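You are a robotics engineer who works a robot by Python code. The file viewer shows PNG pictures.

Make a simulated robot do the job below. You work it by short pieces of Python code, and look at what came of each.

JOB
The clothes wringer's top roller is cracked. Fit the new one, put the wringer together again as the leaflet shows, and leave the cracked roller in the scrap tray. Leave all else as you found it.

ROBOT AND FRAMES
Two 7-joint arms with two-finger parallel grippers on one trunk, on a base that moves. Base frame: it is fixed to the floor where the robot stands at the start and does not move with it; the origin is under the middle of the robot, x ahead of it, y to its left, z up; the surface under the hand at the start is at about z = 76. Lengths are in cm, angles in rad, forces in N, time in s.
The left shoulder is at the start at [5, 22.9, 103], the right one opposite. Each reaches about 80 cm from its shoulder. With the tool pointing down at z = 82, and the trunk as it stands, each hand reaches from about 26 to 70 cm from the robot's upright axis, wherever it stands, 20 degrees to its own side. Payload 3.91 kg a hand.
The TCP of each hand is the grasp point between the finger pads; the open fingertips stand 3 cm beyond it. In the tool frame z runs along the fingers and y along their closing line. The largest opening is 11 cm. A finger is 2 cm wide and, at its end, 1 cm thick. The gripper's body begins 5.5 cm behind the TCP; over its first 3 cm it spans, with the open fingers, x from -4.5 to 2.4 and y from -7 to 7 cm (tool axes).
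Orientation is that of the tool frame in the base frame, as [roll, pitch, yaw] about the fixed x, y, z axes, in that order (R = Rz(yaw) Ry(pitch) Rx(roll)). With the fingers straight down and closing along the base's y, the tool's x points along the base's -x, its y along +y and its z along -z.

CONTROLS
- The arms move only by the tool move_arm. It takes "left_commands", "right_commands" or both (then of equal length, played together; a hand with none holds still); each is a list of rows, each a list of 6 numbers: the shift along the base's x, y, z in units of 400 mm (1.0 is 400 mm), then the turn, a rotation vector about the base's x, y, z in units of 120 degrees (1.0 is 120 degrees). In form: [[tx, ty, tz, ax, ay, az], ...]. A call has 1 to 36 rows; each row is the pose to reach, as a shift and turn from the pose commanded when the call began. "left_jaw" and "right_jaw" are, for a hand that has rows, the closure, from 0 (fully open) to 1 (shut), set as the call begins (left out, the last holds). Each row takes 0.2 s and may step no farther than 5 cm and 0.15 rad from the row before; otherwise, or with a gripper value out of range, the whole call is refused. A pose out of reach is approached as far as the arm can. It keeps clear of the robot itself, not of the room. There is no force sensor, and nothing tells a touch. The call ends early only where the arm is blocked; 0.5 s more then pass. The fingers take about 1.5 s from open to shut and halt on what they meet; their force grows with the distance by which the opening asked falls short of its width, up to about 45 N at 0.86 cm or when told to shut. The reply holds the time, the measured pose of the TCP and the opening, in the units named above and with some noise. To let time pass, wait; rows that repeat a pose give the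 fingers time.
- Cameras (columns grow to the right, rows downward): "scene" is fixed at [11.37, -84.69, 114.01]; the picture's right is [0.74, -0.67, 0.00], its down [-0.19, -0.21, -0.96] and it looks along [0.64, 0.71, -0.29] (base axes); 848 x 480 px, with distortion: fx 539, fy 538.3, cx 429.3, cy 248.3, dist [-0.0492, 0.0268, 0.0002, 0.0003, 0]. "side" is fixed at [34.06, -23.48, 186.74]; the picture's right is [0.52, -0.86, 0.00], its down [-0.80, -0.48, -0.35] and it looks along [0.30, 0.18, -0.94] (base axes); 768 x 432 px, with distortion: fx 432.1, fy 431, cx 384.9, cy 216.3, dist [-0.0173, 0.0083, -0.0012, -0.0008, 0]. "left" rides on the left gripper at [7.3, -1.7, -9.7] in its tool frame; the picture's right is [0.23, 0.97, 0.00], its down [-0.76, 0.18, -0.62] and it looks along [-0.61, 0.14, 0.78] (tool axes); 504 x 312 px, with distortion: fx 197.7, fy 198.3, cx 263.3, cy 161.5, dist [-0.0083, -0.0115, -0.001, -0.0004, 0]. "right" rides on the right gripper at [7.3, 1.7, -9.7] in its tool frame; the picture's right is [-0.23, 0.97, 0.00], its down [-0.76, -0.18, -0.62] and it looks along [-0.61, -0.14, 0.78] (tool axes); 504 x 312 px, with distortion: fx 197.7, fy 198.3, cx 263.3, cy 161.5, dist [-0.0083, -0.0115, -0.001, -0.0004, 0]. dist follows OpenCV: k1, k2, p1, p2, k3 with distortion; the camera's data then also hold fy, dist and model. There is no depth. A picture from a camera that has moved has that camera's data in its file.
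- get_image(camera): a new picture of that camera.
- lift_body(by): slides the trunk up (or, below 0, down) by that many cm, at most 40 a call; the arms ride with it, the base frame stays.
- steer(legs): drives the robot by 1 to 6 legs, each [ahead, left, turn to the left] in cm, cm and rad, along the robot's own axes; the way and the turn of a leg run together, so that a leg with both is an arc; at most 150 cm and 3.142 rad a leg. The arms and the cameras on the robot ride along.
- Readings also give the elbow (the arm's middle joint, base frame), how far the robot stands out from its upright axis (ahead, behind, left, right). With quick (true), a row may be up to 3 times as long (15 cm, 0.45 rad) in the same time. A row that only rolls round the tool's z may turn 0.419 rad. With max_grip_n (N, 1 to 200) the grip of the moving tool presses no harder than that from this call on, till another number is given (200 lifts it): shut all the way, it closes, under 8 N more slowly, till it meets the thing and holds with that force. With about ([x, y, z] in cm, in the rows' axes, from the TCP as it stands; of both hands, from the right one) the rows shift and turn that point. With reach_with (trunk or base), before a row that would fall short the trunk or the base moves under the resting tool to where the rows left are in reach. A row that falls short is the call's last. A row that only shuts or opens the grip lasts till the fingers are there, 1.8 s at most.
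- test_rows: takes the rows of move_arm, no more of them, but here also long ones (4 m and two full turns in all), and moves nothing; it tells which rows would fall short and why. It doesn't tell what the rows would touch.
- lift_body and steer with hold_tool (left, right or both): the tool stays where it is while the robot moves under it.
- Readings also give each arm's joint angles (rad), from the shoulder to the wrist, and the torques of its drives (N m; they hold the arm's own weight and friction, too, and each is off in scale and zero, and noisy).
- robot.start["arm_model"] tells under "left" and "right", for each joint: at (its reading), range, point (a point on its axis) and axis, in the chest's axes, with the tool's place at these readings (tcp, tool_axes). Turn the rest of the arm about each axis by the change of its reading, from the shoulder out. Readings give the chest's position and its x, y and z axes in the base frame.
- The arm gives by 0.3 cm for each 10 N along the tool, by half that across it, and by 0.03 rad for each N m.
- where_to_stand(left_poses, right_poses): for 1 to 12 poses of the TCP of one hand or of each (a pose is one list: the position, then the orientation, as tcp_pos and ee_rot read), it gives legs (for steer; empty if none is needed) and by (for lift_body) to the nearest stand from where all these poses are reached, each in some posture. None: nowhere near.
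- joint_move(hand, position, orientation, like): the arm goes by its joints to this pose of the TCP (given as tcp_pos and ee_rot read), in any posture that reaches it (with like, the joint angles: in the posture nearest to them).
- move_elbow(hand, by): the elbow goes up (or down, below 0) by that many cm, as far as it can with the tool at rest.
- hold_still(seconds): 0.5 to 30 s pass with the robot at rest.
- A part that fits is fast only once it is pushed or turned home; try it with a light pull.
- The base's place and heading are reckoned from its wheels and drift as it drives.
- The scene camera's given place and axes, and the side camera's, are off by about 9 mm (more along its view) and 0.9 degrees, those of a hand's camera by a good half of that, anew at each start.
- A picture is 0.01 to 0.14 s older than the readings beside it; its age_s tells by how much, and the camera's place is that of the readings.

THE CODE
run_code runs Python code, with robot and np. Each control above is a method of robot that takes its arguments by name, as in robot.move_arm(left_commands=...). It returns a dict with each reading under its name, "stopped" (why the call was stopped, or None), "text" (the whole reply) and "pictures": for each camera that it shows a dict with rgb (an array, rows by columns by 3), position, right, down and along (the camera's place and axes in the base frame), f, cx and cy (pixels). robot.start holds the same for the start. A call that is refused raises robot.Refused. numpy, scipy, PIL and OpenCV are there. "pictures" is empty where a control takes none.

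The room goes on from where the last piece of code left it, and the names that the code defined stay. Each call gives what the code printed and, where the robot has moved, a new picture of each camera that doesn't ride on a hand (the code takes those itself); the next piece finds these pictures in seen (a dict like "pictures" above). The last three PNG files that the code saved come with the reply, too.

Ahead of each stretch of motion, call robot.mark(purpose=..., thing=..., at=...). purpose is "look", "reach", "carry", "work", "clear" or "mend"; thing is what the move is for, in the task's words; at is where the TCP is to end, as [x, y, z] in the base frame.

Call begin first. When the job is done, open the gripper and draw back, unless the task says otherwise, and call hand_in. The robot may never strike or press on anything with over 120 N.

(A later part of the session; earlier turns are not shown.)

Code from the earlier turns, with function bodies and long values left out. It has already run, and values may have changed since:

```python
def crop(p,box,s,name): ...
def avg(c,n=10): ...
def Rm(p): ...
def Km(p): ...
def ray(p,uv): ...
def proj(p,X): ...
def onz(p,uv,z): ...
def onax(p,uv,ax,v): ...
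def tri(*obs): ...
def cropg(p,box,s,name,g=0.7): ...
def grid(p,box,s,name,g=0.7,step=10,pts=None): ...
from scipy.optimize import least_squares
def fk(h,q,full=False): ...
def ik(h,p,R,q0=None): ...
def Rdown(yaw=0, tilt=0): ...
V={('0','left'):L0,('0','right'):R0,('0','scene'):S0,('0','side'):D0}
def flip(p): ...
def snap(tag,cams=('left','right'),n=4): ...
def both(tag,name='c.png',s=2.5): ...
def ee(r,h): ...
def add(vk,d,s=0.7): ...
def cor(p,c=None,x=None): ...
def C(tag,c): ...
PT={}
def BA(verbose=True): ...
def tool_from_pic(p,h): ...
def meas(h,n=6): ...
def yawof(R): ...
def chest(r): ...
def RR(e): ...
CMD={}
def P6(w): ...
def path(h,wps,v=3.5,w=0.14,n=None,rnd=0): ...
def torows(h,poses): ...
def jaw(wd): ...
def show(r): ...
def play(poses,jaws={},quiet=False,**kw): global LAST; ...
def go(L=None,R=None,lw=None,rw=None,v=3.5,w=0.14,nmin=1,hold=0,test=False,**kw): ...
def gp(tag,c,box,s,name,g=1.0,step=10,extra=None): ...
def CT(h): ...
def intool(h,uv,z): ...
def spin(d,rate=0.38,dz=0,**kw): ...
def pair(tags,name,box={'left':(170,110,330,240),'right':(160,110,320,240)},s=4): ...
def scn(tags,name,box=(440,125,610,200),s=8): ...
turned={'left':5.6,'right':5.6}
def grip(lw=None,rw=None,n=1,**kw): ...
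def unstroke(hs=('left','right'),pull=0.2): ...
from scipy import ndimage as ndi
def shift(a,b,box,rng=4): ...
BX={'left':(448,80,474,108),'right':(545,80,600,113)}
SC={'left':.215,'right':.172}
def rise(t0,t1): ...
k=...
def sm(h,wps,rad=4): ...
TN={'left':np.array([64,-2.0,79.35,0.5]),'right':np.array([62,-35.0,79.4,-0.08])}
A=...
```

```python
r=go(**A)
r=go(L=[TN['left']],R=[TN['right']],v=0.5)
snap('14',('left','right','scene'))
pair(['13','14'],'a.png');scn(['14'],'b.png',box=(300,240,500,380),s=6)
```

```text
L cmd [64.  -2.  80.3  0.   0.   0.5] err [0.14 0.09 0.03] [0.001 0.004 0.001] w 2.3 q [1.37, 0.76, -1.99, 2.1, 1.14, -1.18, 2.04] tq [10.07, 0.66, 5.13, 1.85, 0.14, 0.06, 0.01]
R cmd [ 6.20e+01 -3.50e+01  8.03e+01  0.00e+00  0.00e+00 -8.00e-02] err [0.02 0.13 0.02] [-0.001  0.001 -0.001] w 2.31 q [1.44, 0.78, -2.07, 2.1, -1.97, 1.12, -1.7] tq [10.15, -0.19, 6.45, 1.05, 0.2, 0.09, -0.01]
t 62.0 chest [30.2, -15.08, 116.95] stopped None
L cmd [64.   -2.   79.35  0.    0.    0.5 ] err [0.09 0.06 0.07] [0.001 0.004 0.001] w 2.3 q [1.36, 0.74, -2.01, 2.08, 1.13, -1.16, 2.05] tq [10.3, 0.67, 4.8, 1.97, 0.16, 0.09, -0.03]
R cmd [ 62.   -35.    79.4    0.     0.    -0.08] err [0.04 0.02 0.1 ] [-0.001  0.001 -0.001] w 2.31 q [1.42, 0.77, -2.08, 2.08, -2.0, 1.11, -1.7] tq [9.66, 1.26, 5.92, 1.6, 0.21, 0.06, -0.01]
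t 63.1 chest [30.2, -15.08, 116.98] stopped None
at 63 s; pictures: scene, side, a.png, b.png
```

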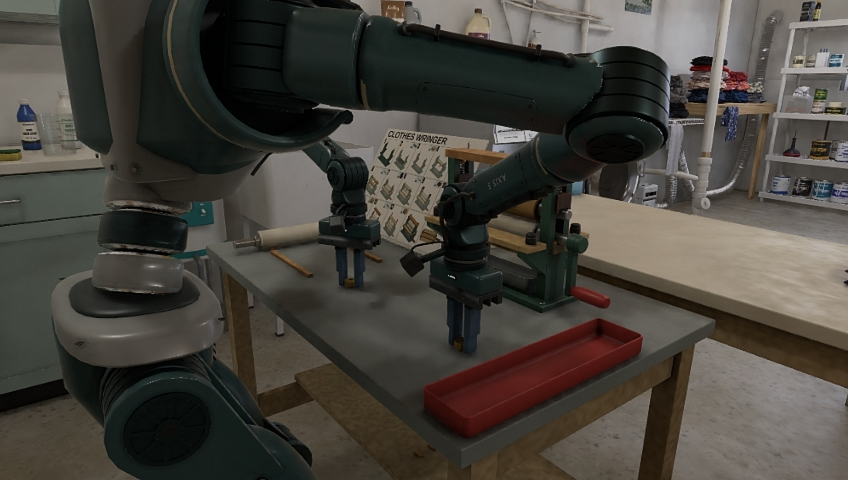

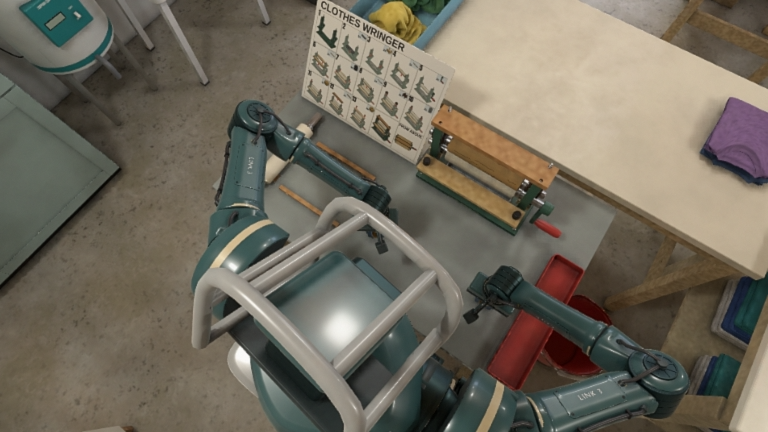

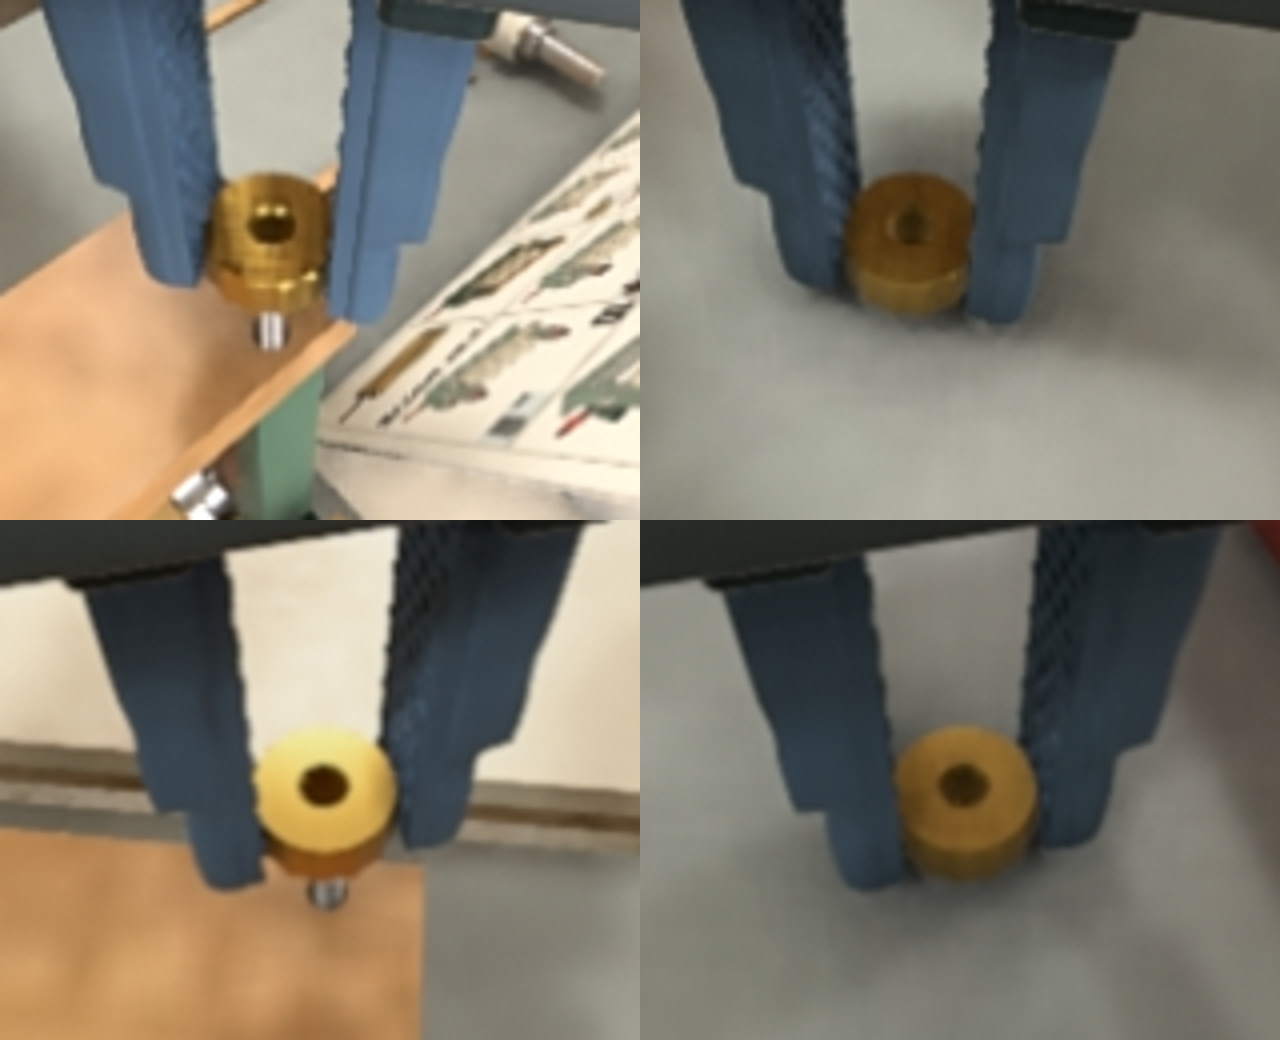

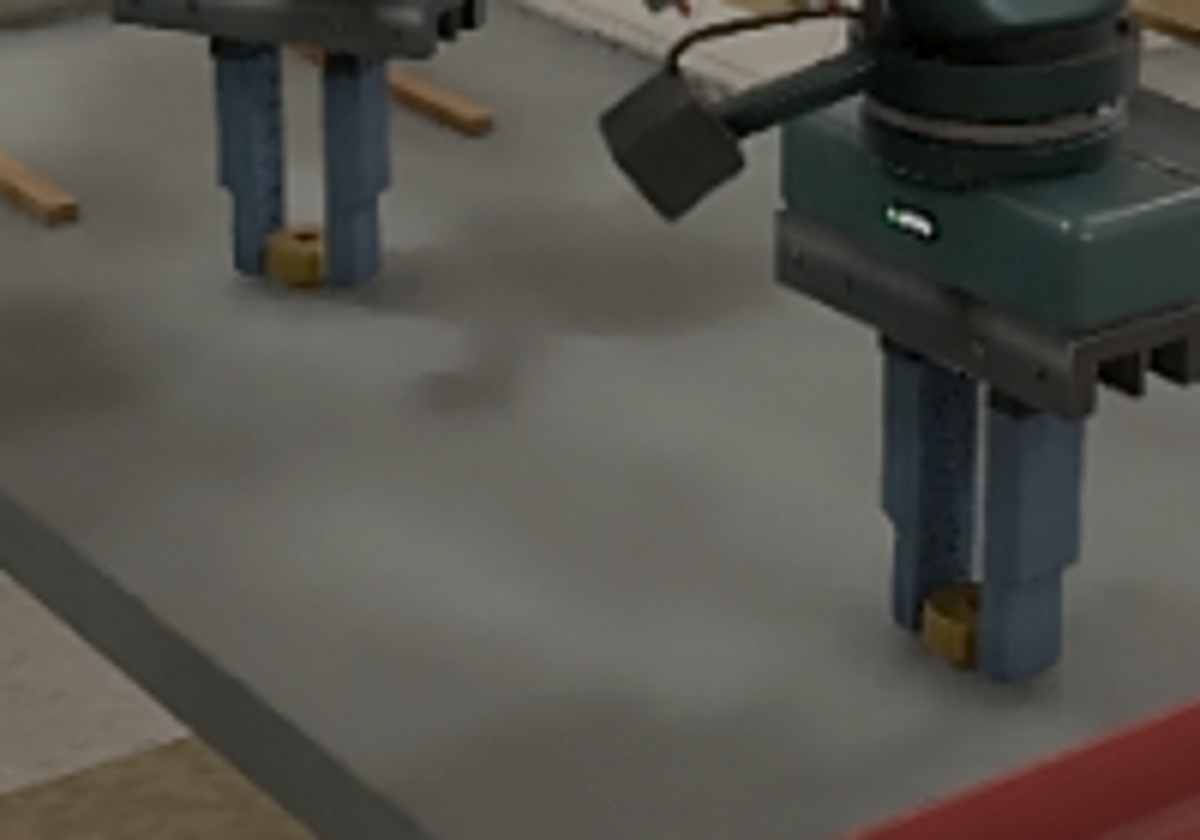

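```python
TN['left'][2]-=0.12;TN['right'][2]-=0.14
r=go(L=[TN['left']],R=[TN['right']],v=0.5)
robot.mark(purpose='clear',thing='thumb nuts',at=[62,-35,85])
grip(lw=4.2,rw=4.2)
snap('15',('left','right'))
bc=np.mean([PT[k] for k in('barFL_top','barFR_top','barBR_top','barBL_top')],0);print(bc)
YW=-0.0765
BAR=np.array([bc[0]-0.1,bc[1]-0.07,102.85,YW-np.pi/2])
r=go(L=[[*TN['left'][:2],84,0.5]],R=[[*TN['right'][:2],84,-0.08]],quiet=True)
robot.mark(purpose='reach',thing='top bar',at=[float(x) for x in BAR[:3]])
A=dict(L=sm('left',[[66,-4,97,0.0],[78,-12,109,-0.9],[BAR[0],BAR[1],109,BAR[3]],[BAR[0],BAR[1],106.3,BAR[3]]]),R=sm('right',[[64,-37,97,-.08],[74,-44,109,0.1]]))
r=go(**A,lw=8)
snap('16',('left','right','scene'))
pair(['14','15'],'a.png');gp('16','left',(100,90,400,312),4.5,'b.png');both('16')
```

```text
L cmd [64.   -2.   79.23  0.    0.    0.5 ] err [0.18 0.05 0.12] [0.001 0.004 0.001] w 2.3 q [1.36, 0.74, -2.01, 2.08, 1.12, -1.16, 2.05] tq [9.56, -0.01, 4.49, 1.85, 0.07, 0.11, 0.01]
R cmd [ 62.   -35.    79.26   0.     0.    -0.08] err [0.02 0.02 0.24] [ 0.001 -0.002 -0.001] w 2.31 q [1.42, 0.78, -2.08, 2.08, -2.0, 1.1, -1.7] tq [8.37, 1.14, 4.54, 0.81, 0.29, 0.25, 0.07]
t 63.7 chest [30.17, -15.07, 116.99] stopped None
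[ 88.76519991 -18.85416974 101.61235618]
L cmd [ 88.67 -18.92 106.3    0.     0.    -1.65] err [0.15 0.11 0.03] [-0.    -0.001 -0.001] w 8.02 q [1.74, -0.04, -1.59, 0.7, 1.7, -1.68, -0.83] tq [15.5, 1.05, 3.72, -1.03, -0.01, 0.18, 0.05]
R cmd [ 7.40e+01 -4.40e+01  1.09e+02  0.00e+00  0.00e+00  1.00e-01] err [ 0.    0.02 -0.11] [ 0.003  0.002 -0.002] w 4.2 q [1.98, 0.9, -1.76, 1.73, -1.3, 1.66, -2.5] tq [11.22, -1.89, 7.22, -1.83, 0.11, 0.04, 0.05]
t 69.7 chest [30.16, -15.23, 116.71] stopped None
at 70 s; pictures: scene, side, a.png, b.png, c.png
```

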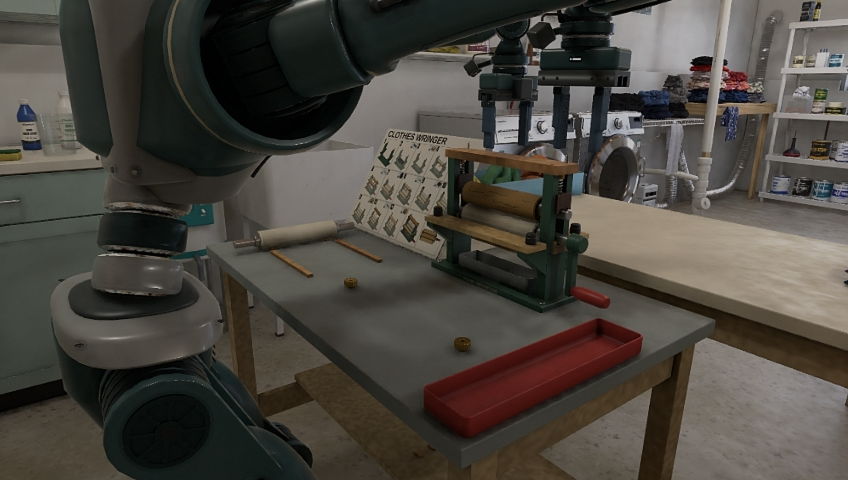

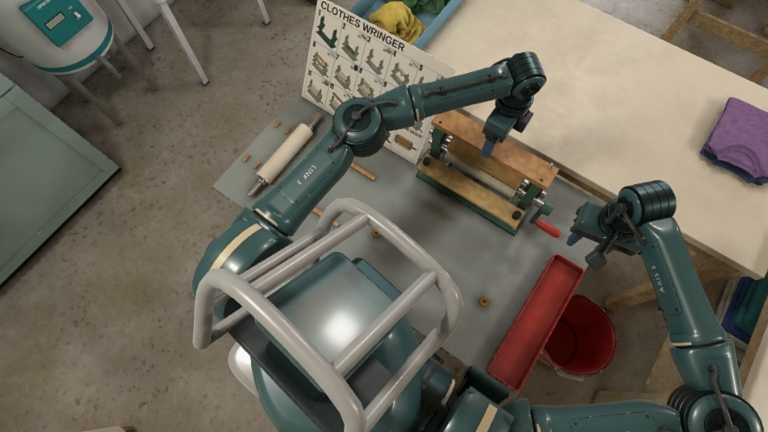

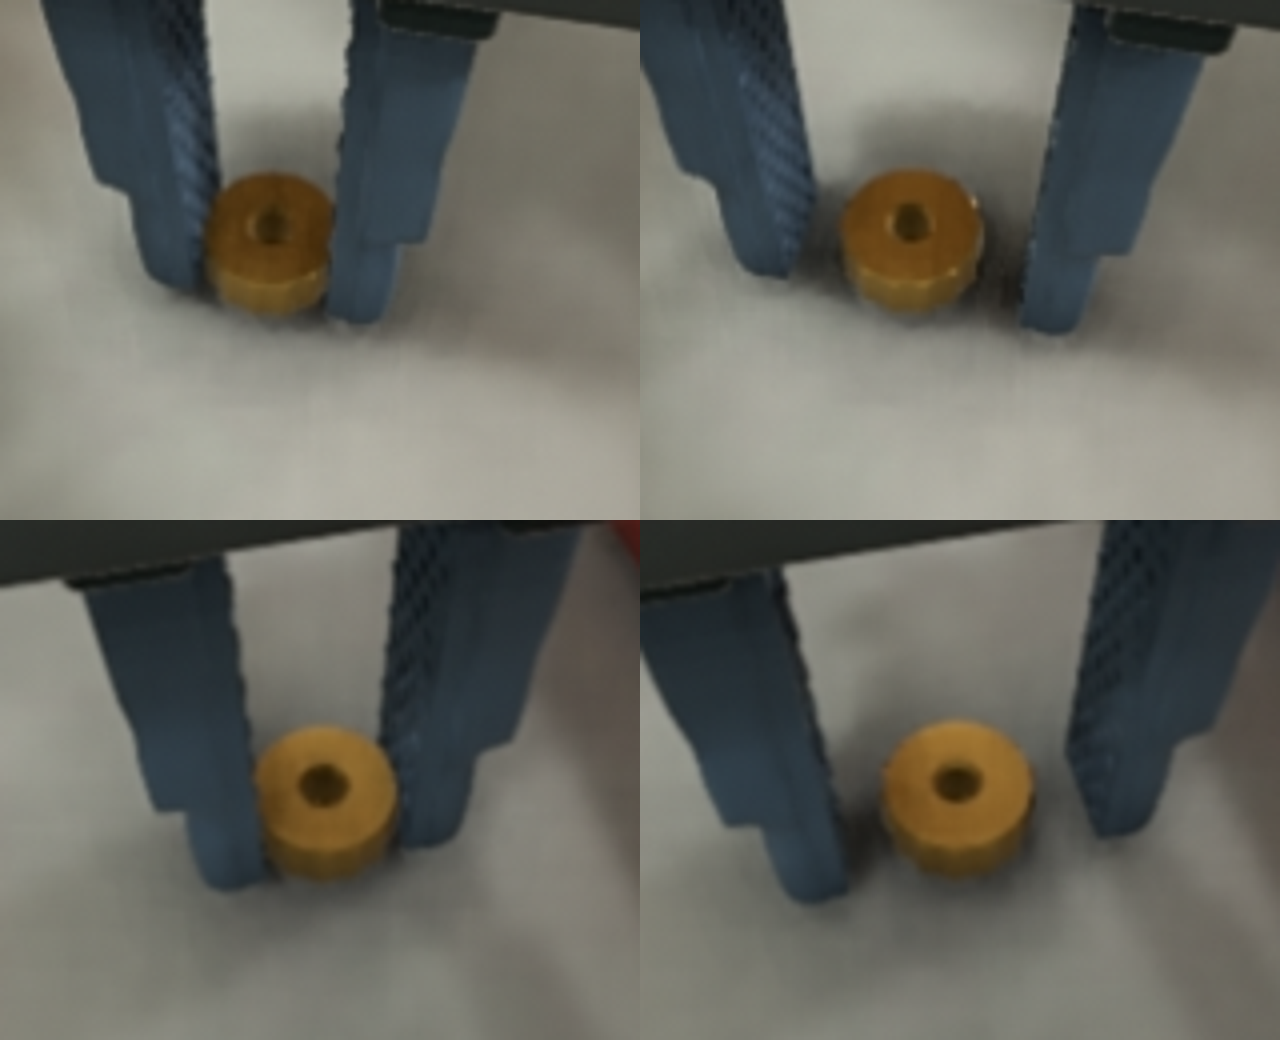

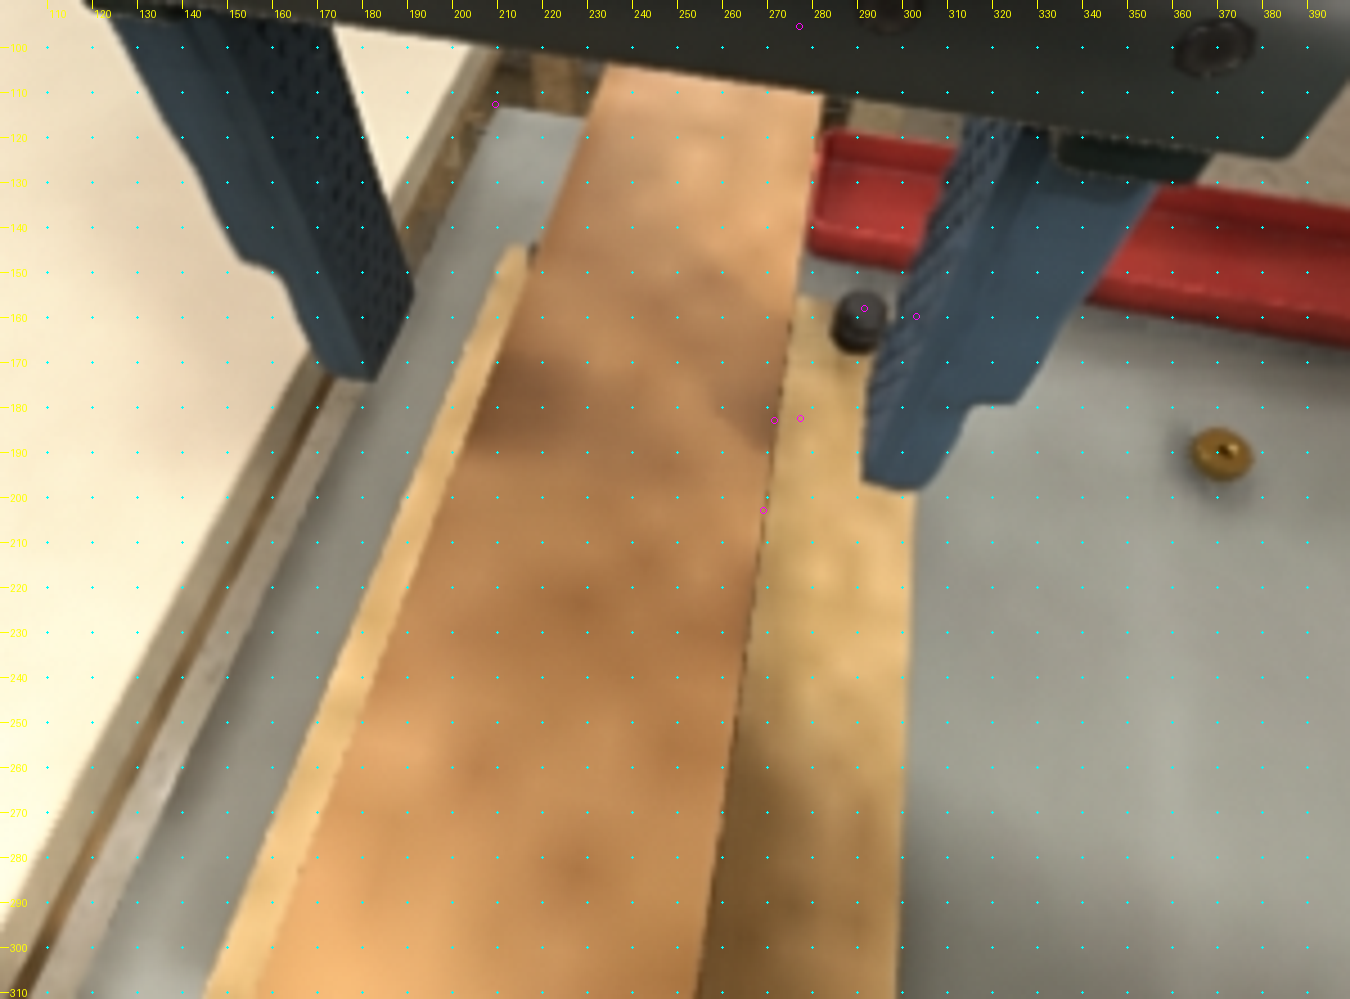

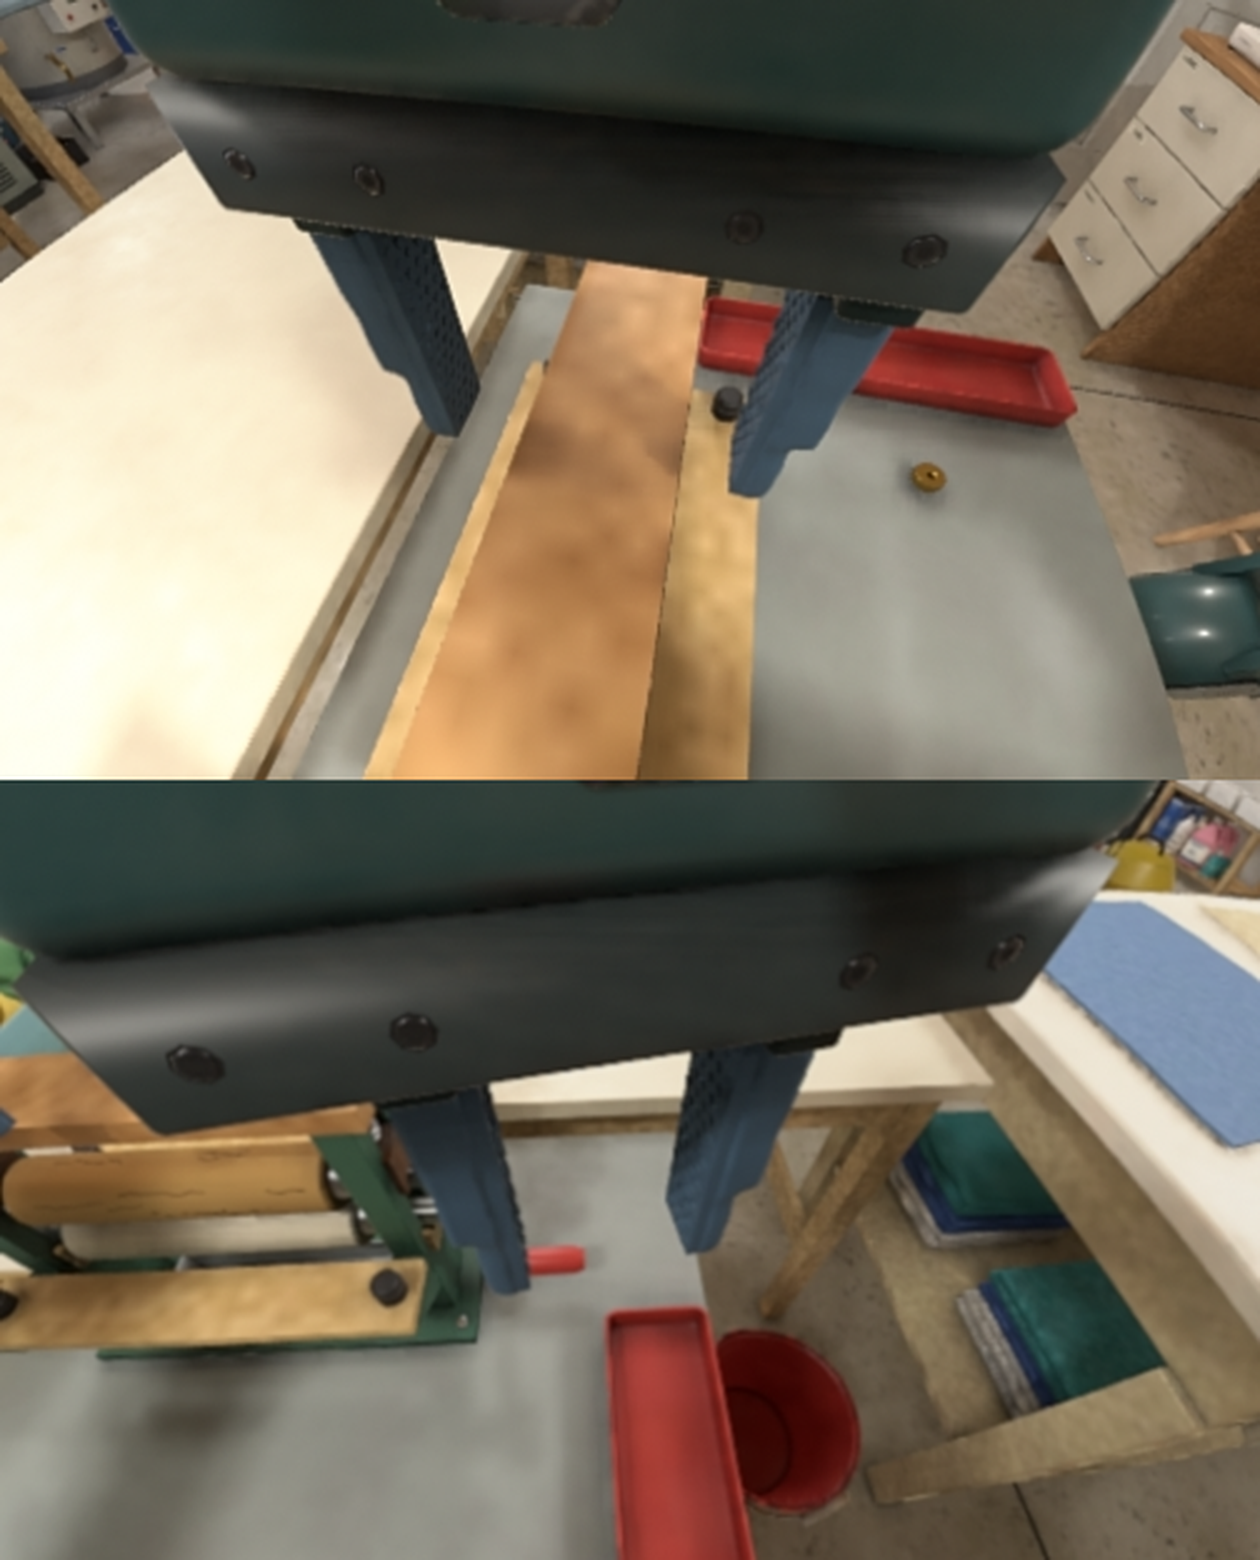

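```python
p=C('16','left')
E=[onz(p,uv,101.65) for uv in[(230,112),(157.5,308),(281.7,114),(254.5,308)]];print(np.round(E,2))
print('dirs',np.arctan2(*(E[1]-E[0])[:2]),np.arctan2(*(E[3]-E[2])[:2]), 'mid x at y=-18.85',np.mean([np.interp(-18.85,[a[1],b[1]],[a[0],b[0]]) for a,b in((E[0],E[1]),(E[2],E[3]))]))
r=go(L=[BAR],v=1.5,quiet=True)
r=grip(lw=0);show(r)
snap('17',('left','right','scene'))
robot.mark(purpose='carry',thing='top bar to the rails',at=[69.7,13,79.5])
r=go(L=[BAR+[0,0,3.8,0]],v=0.8)
snap('18',('left','right','scene','side'))
scn(['17','18'],'a.png',box=(440,110,610,200),s=7);both('18')
```

```text
[[ 90.92 -27.72 101.65]
 [ 92.1  -10.36 101.65]
 [ 85.25 -28.21 101.65]
 [ 86.54 -11.21 101.65]]
dirs 0.06808909586673749 0.07627591146439197 mid x at y=-18.85 88.74317447416053
L cmd [ 88.67 -18.92 102.85   0.     0.    -1.65] err [0.15 0.06 0.09] [-0.001 -0.003 -0.   ] w 5.52 q [1.68, -0.01, -1.6, 0.76, 1.66, -1.63, -0.79] tq [15.34, 0.17, 3.84, -0.58, 0.24, -0.49, 0.0]
R cmd [ 7.40e+01 -4.40e+01  1.09e+02  0.00e+00  0.00e+00  1.00e-01] err [ 0.01 -0.07 -0.23] [ 0.003  0.002 -0.002] w 4.2 q [1.98, 0.9, -1.76, 1.73, -1.3, 1.66, -2.5] tq [10.86, -2.48, 8.01, -2.33, 0.15, 0.14, 0.02]
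t 72.0 chest [30.19, -15.24, 116.71] stopped None
L cmd [ 88.67 -18.92 106.65   0.     0.    -1.65] err [0.07 0.08 0.02] [-0.003 -0.002 -0.   ] w 5.52 q [1.75, -0.04, -1.61, 0.7, 1.72, -1.68, -0.82] tq [16.89, 0.21, 4.3, -1.51, 0.01, 0.05, 0.02]
R cmd [ 7.40e+01 -4.40e+01  1.09e+02  0.00e+00  0.00e+00  1.00e-01] err [ 0.   -0.04 -0.21] [ 0.003  0.002 -0.002] w 4.2 q [1.98, 0.9, -1.76, 1.73, -1.3, 1.67, -2.5] tq [11.23, -2.96, 7.08, -2.57, 0.16, 0.1, -0.02]
t 73.5 chest [30.28, -15.12, 116.56] stopped None
at 74 s; pictures: scene, side, a.png, c.png
```

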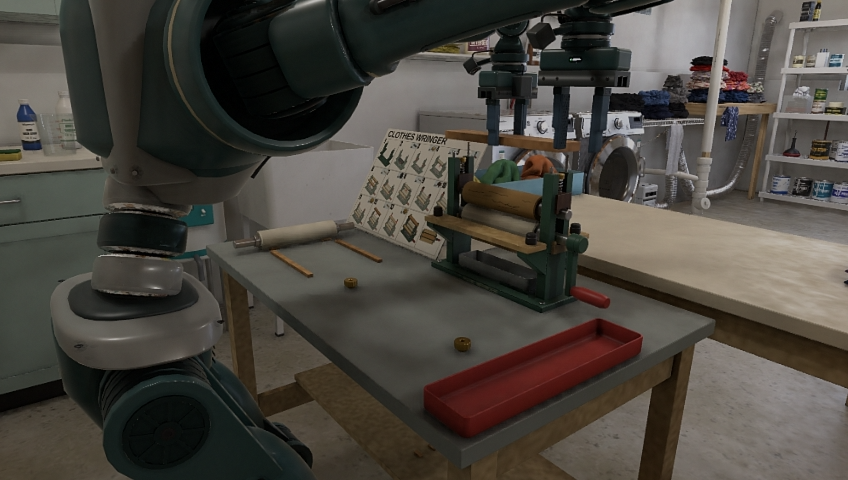

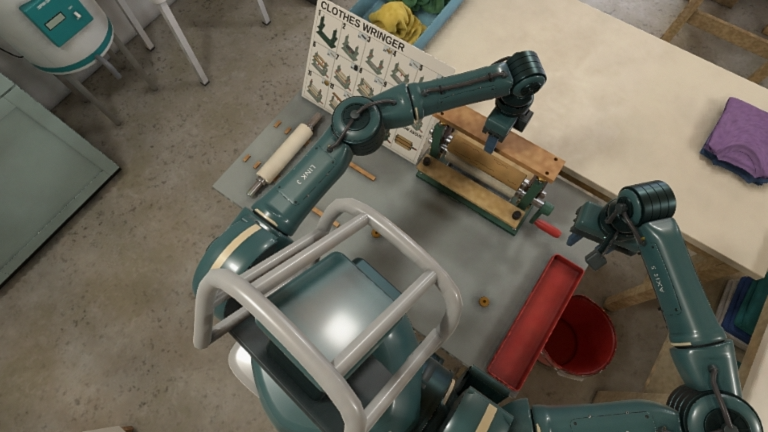

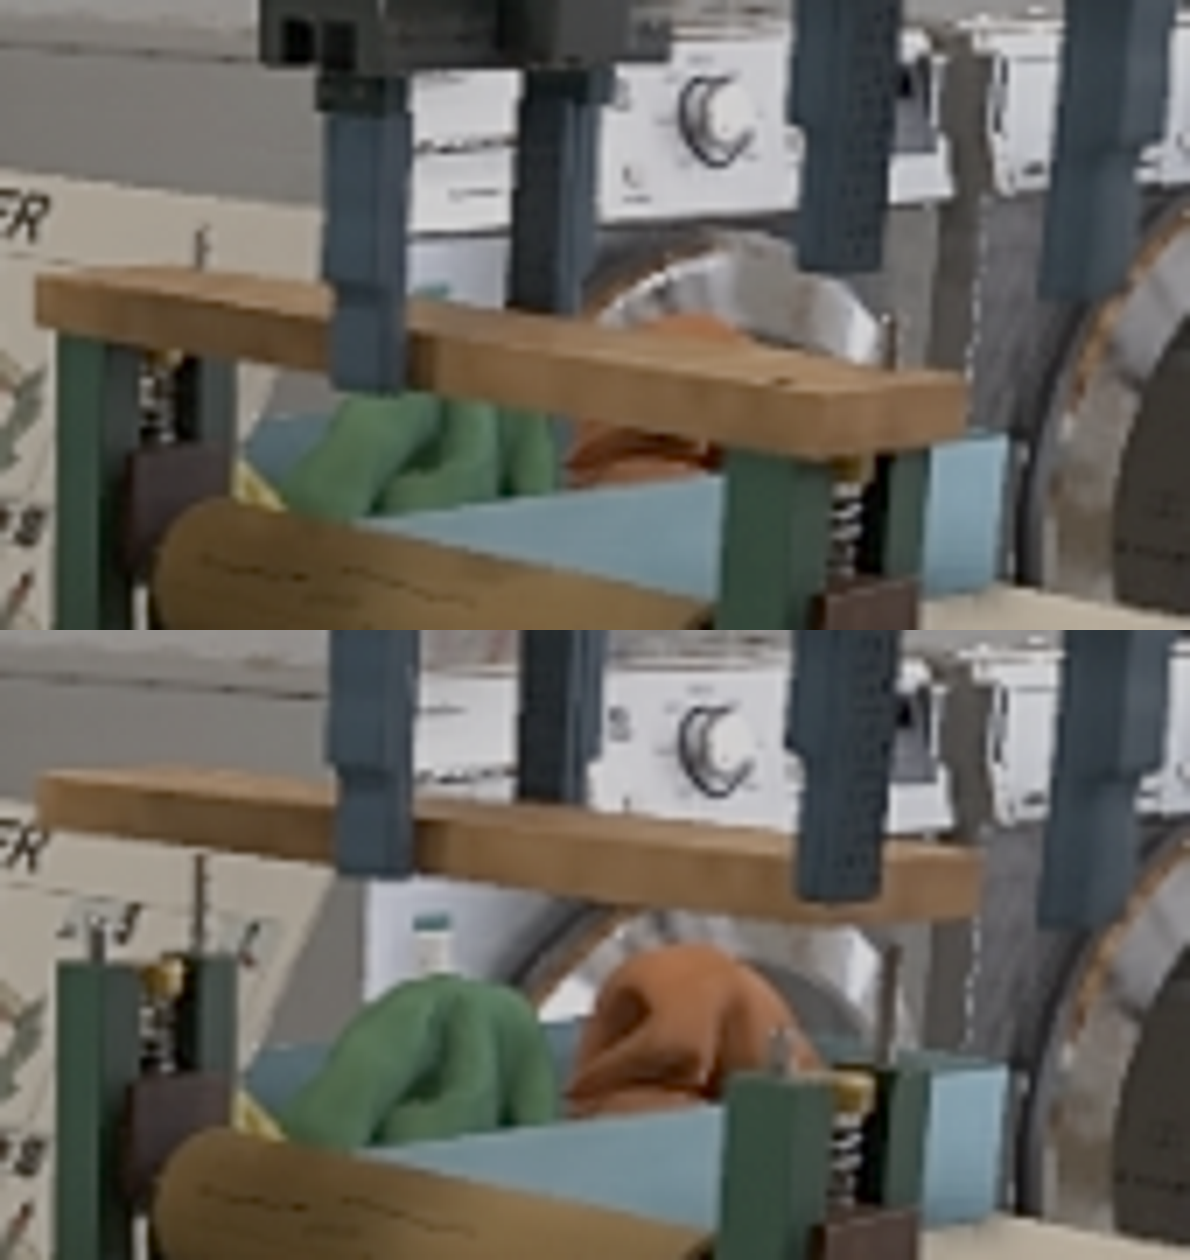

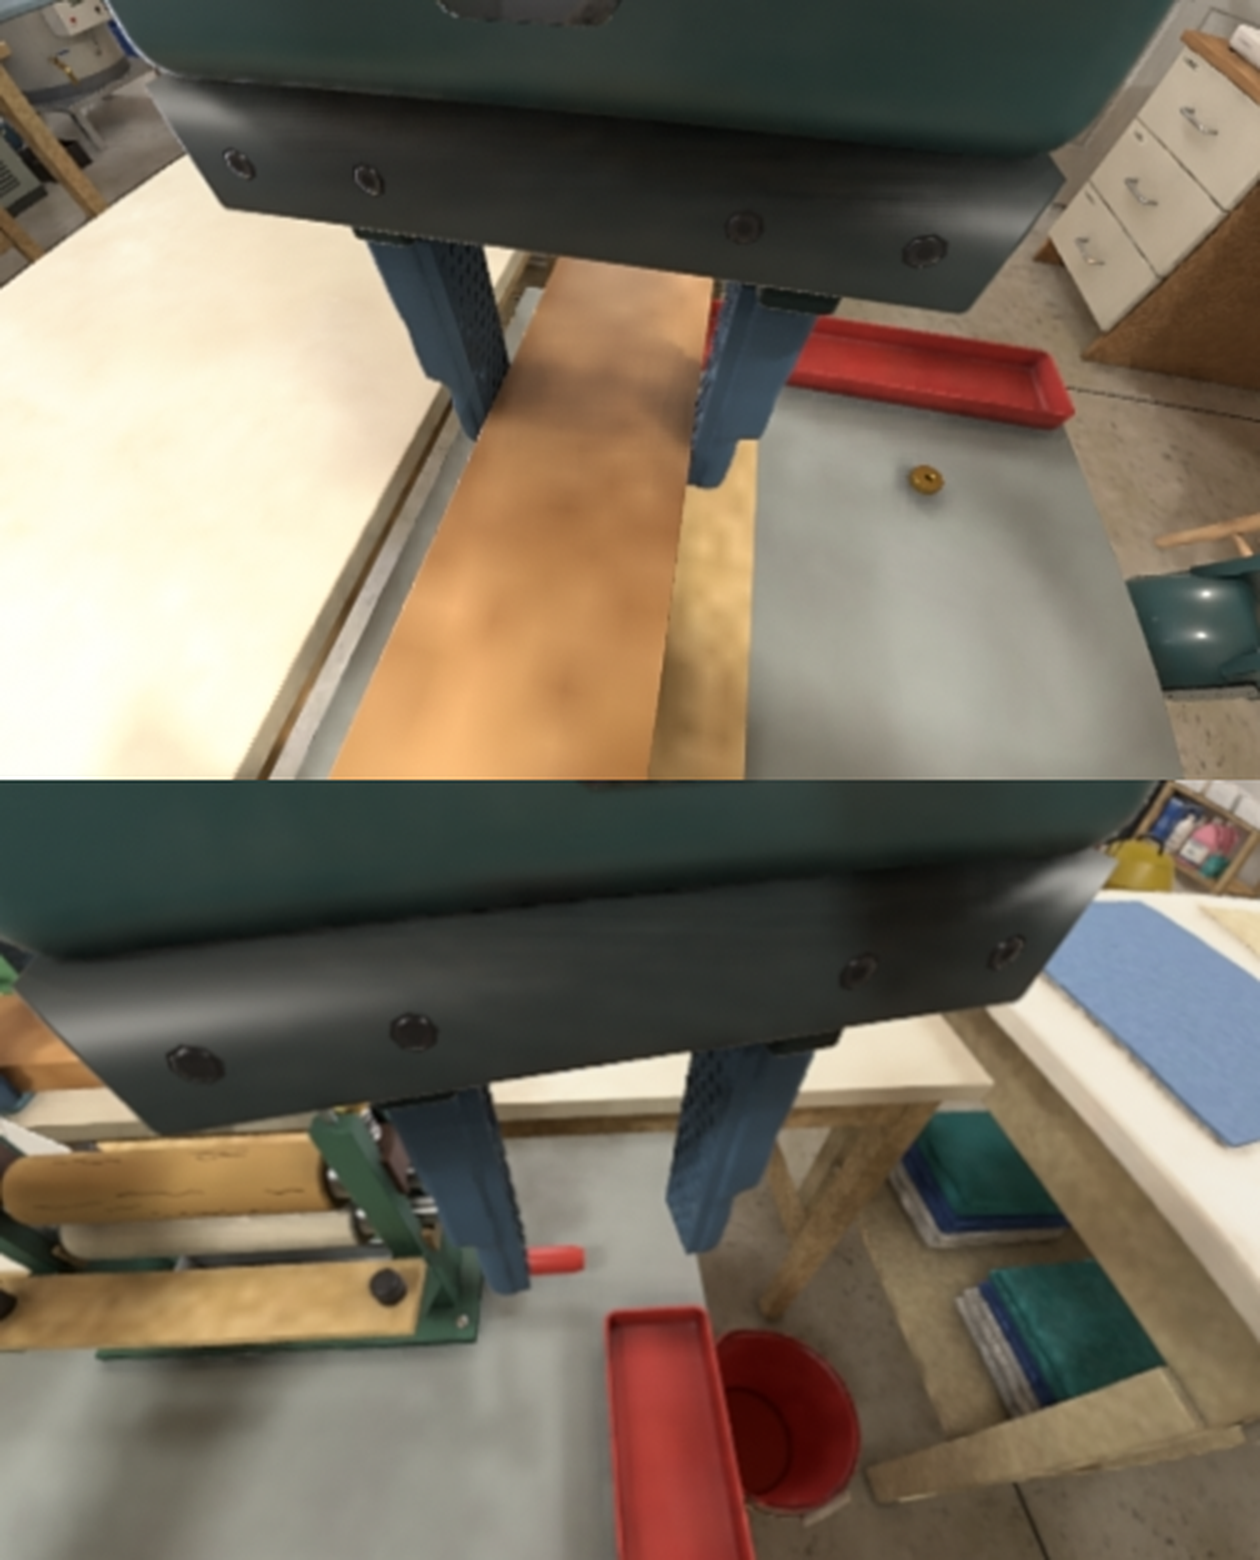

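```python
UL=(PT['holeL']+PT['nutL_top'])[:2]/2;UR=(PT['holeR']+PT['nutR_top'])[:2]/2;print(UL,UR)
TB=np.array([69.7,13.0,79.55,YW])
A=dict(L=sm('left',[[86,-16,108.5,-1.62],[79,-7,108,-1.3],[71,8,105,-0.45],[*TB[:2],92,YW],[*TB[:2],80.6,YW]]),R=[[74,-44,109.01,0.1],[76,-41,110,0.05],[UR[0]-3,UR[1]-1,109,YW]])
go(**A,test=True)
r=go(**A,rw=5.5)
r=go(L=[TB],v=0.5)
snap('19',('left','right','scene','side'))
both('19');scn(['19'],'a.png',box=(250,200,420,300),s=7)
gp('19','right',(150,110,330,280),7,'b.png',g=0.8)
```

```text
[89.7927707  -5.95680101] [ 87.79480657 -31.74535254]
19 every row is in reach
L cmd [ 6.97e+01  1.30e+01  8.06e+01  0.00e+00  0.00e+00 -8.00e-02] err [ 0.16 -0.05 -0.13] [ 0.001  0.004 -0.007] w 5.52 q [1.4, 1.15, -1.95, 1.96, 1.29, -1.11, 0.88] tq [9.47, 1.17, 5.67, 1.13, 0.08, 0.03, 0.03]
R cmd [ 8.479e+01 -3.275e+01  1.090e+02  0.000e+00  0.000e+00 -8.000e-02] err [ 0.13 -0.02  0.09] [ 0.001  0.006 -0.   ] w 5.51 q [1.89, 0.38, -1.75, 1.17, -1.27, 1.64, -2.38] tq [14.26, -0.3, 6.55, -2.07, 0.1, -0.03, 0.07]
t 77.7 chest [30.22, -15.03, 116.46] stopped None
L cmd [69.7  13.   79.55  0.    0.   -0.08] err [0.12 0.05 0.11] [0.001 0.001 0.001] w 5.52 q [1.38, 1.15, -1.95, 1.94, 1.27, -1.09, 0.89] tq [8.48, 1.4, 5.15, 1.23, 0.07, 0.2, -0.01]
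R cmd [ 8.479e+01 -3.275e+01  1.090e+02  0.000e+00  0.000e+00 -8.000e-02] err [ 0.11 -0.03  0.09] [ 0.001  0.005 -0.   ] w 5.51 q [1.89, 0.38, -1.75, 1.17, -1.27, 1.64, -2.38] tq [14.75, 0.35, 6.85, -2.83, 0.22, 0.08, 0.02]
t 78.7 chest [30.2, -15.04, 116.46] stopped None
at 79 s; pictures: scene, side, c.png, a.png, b.png
```

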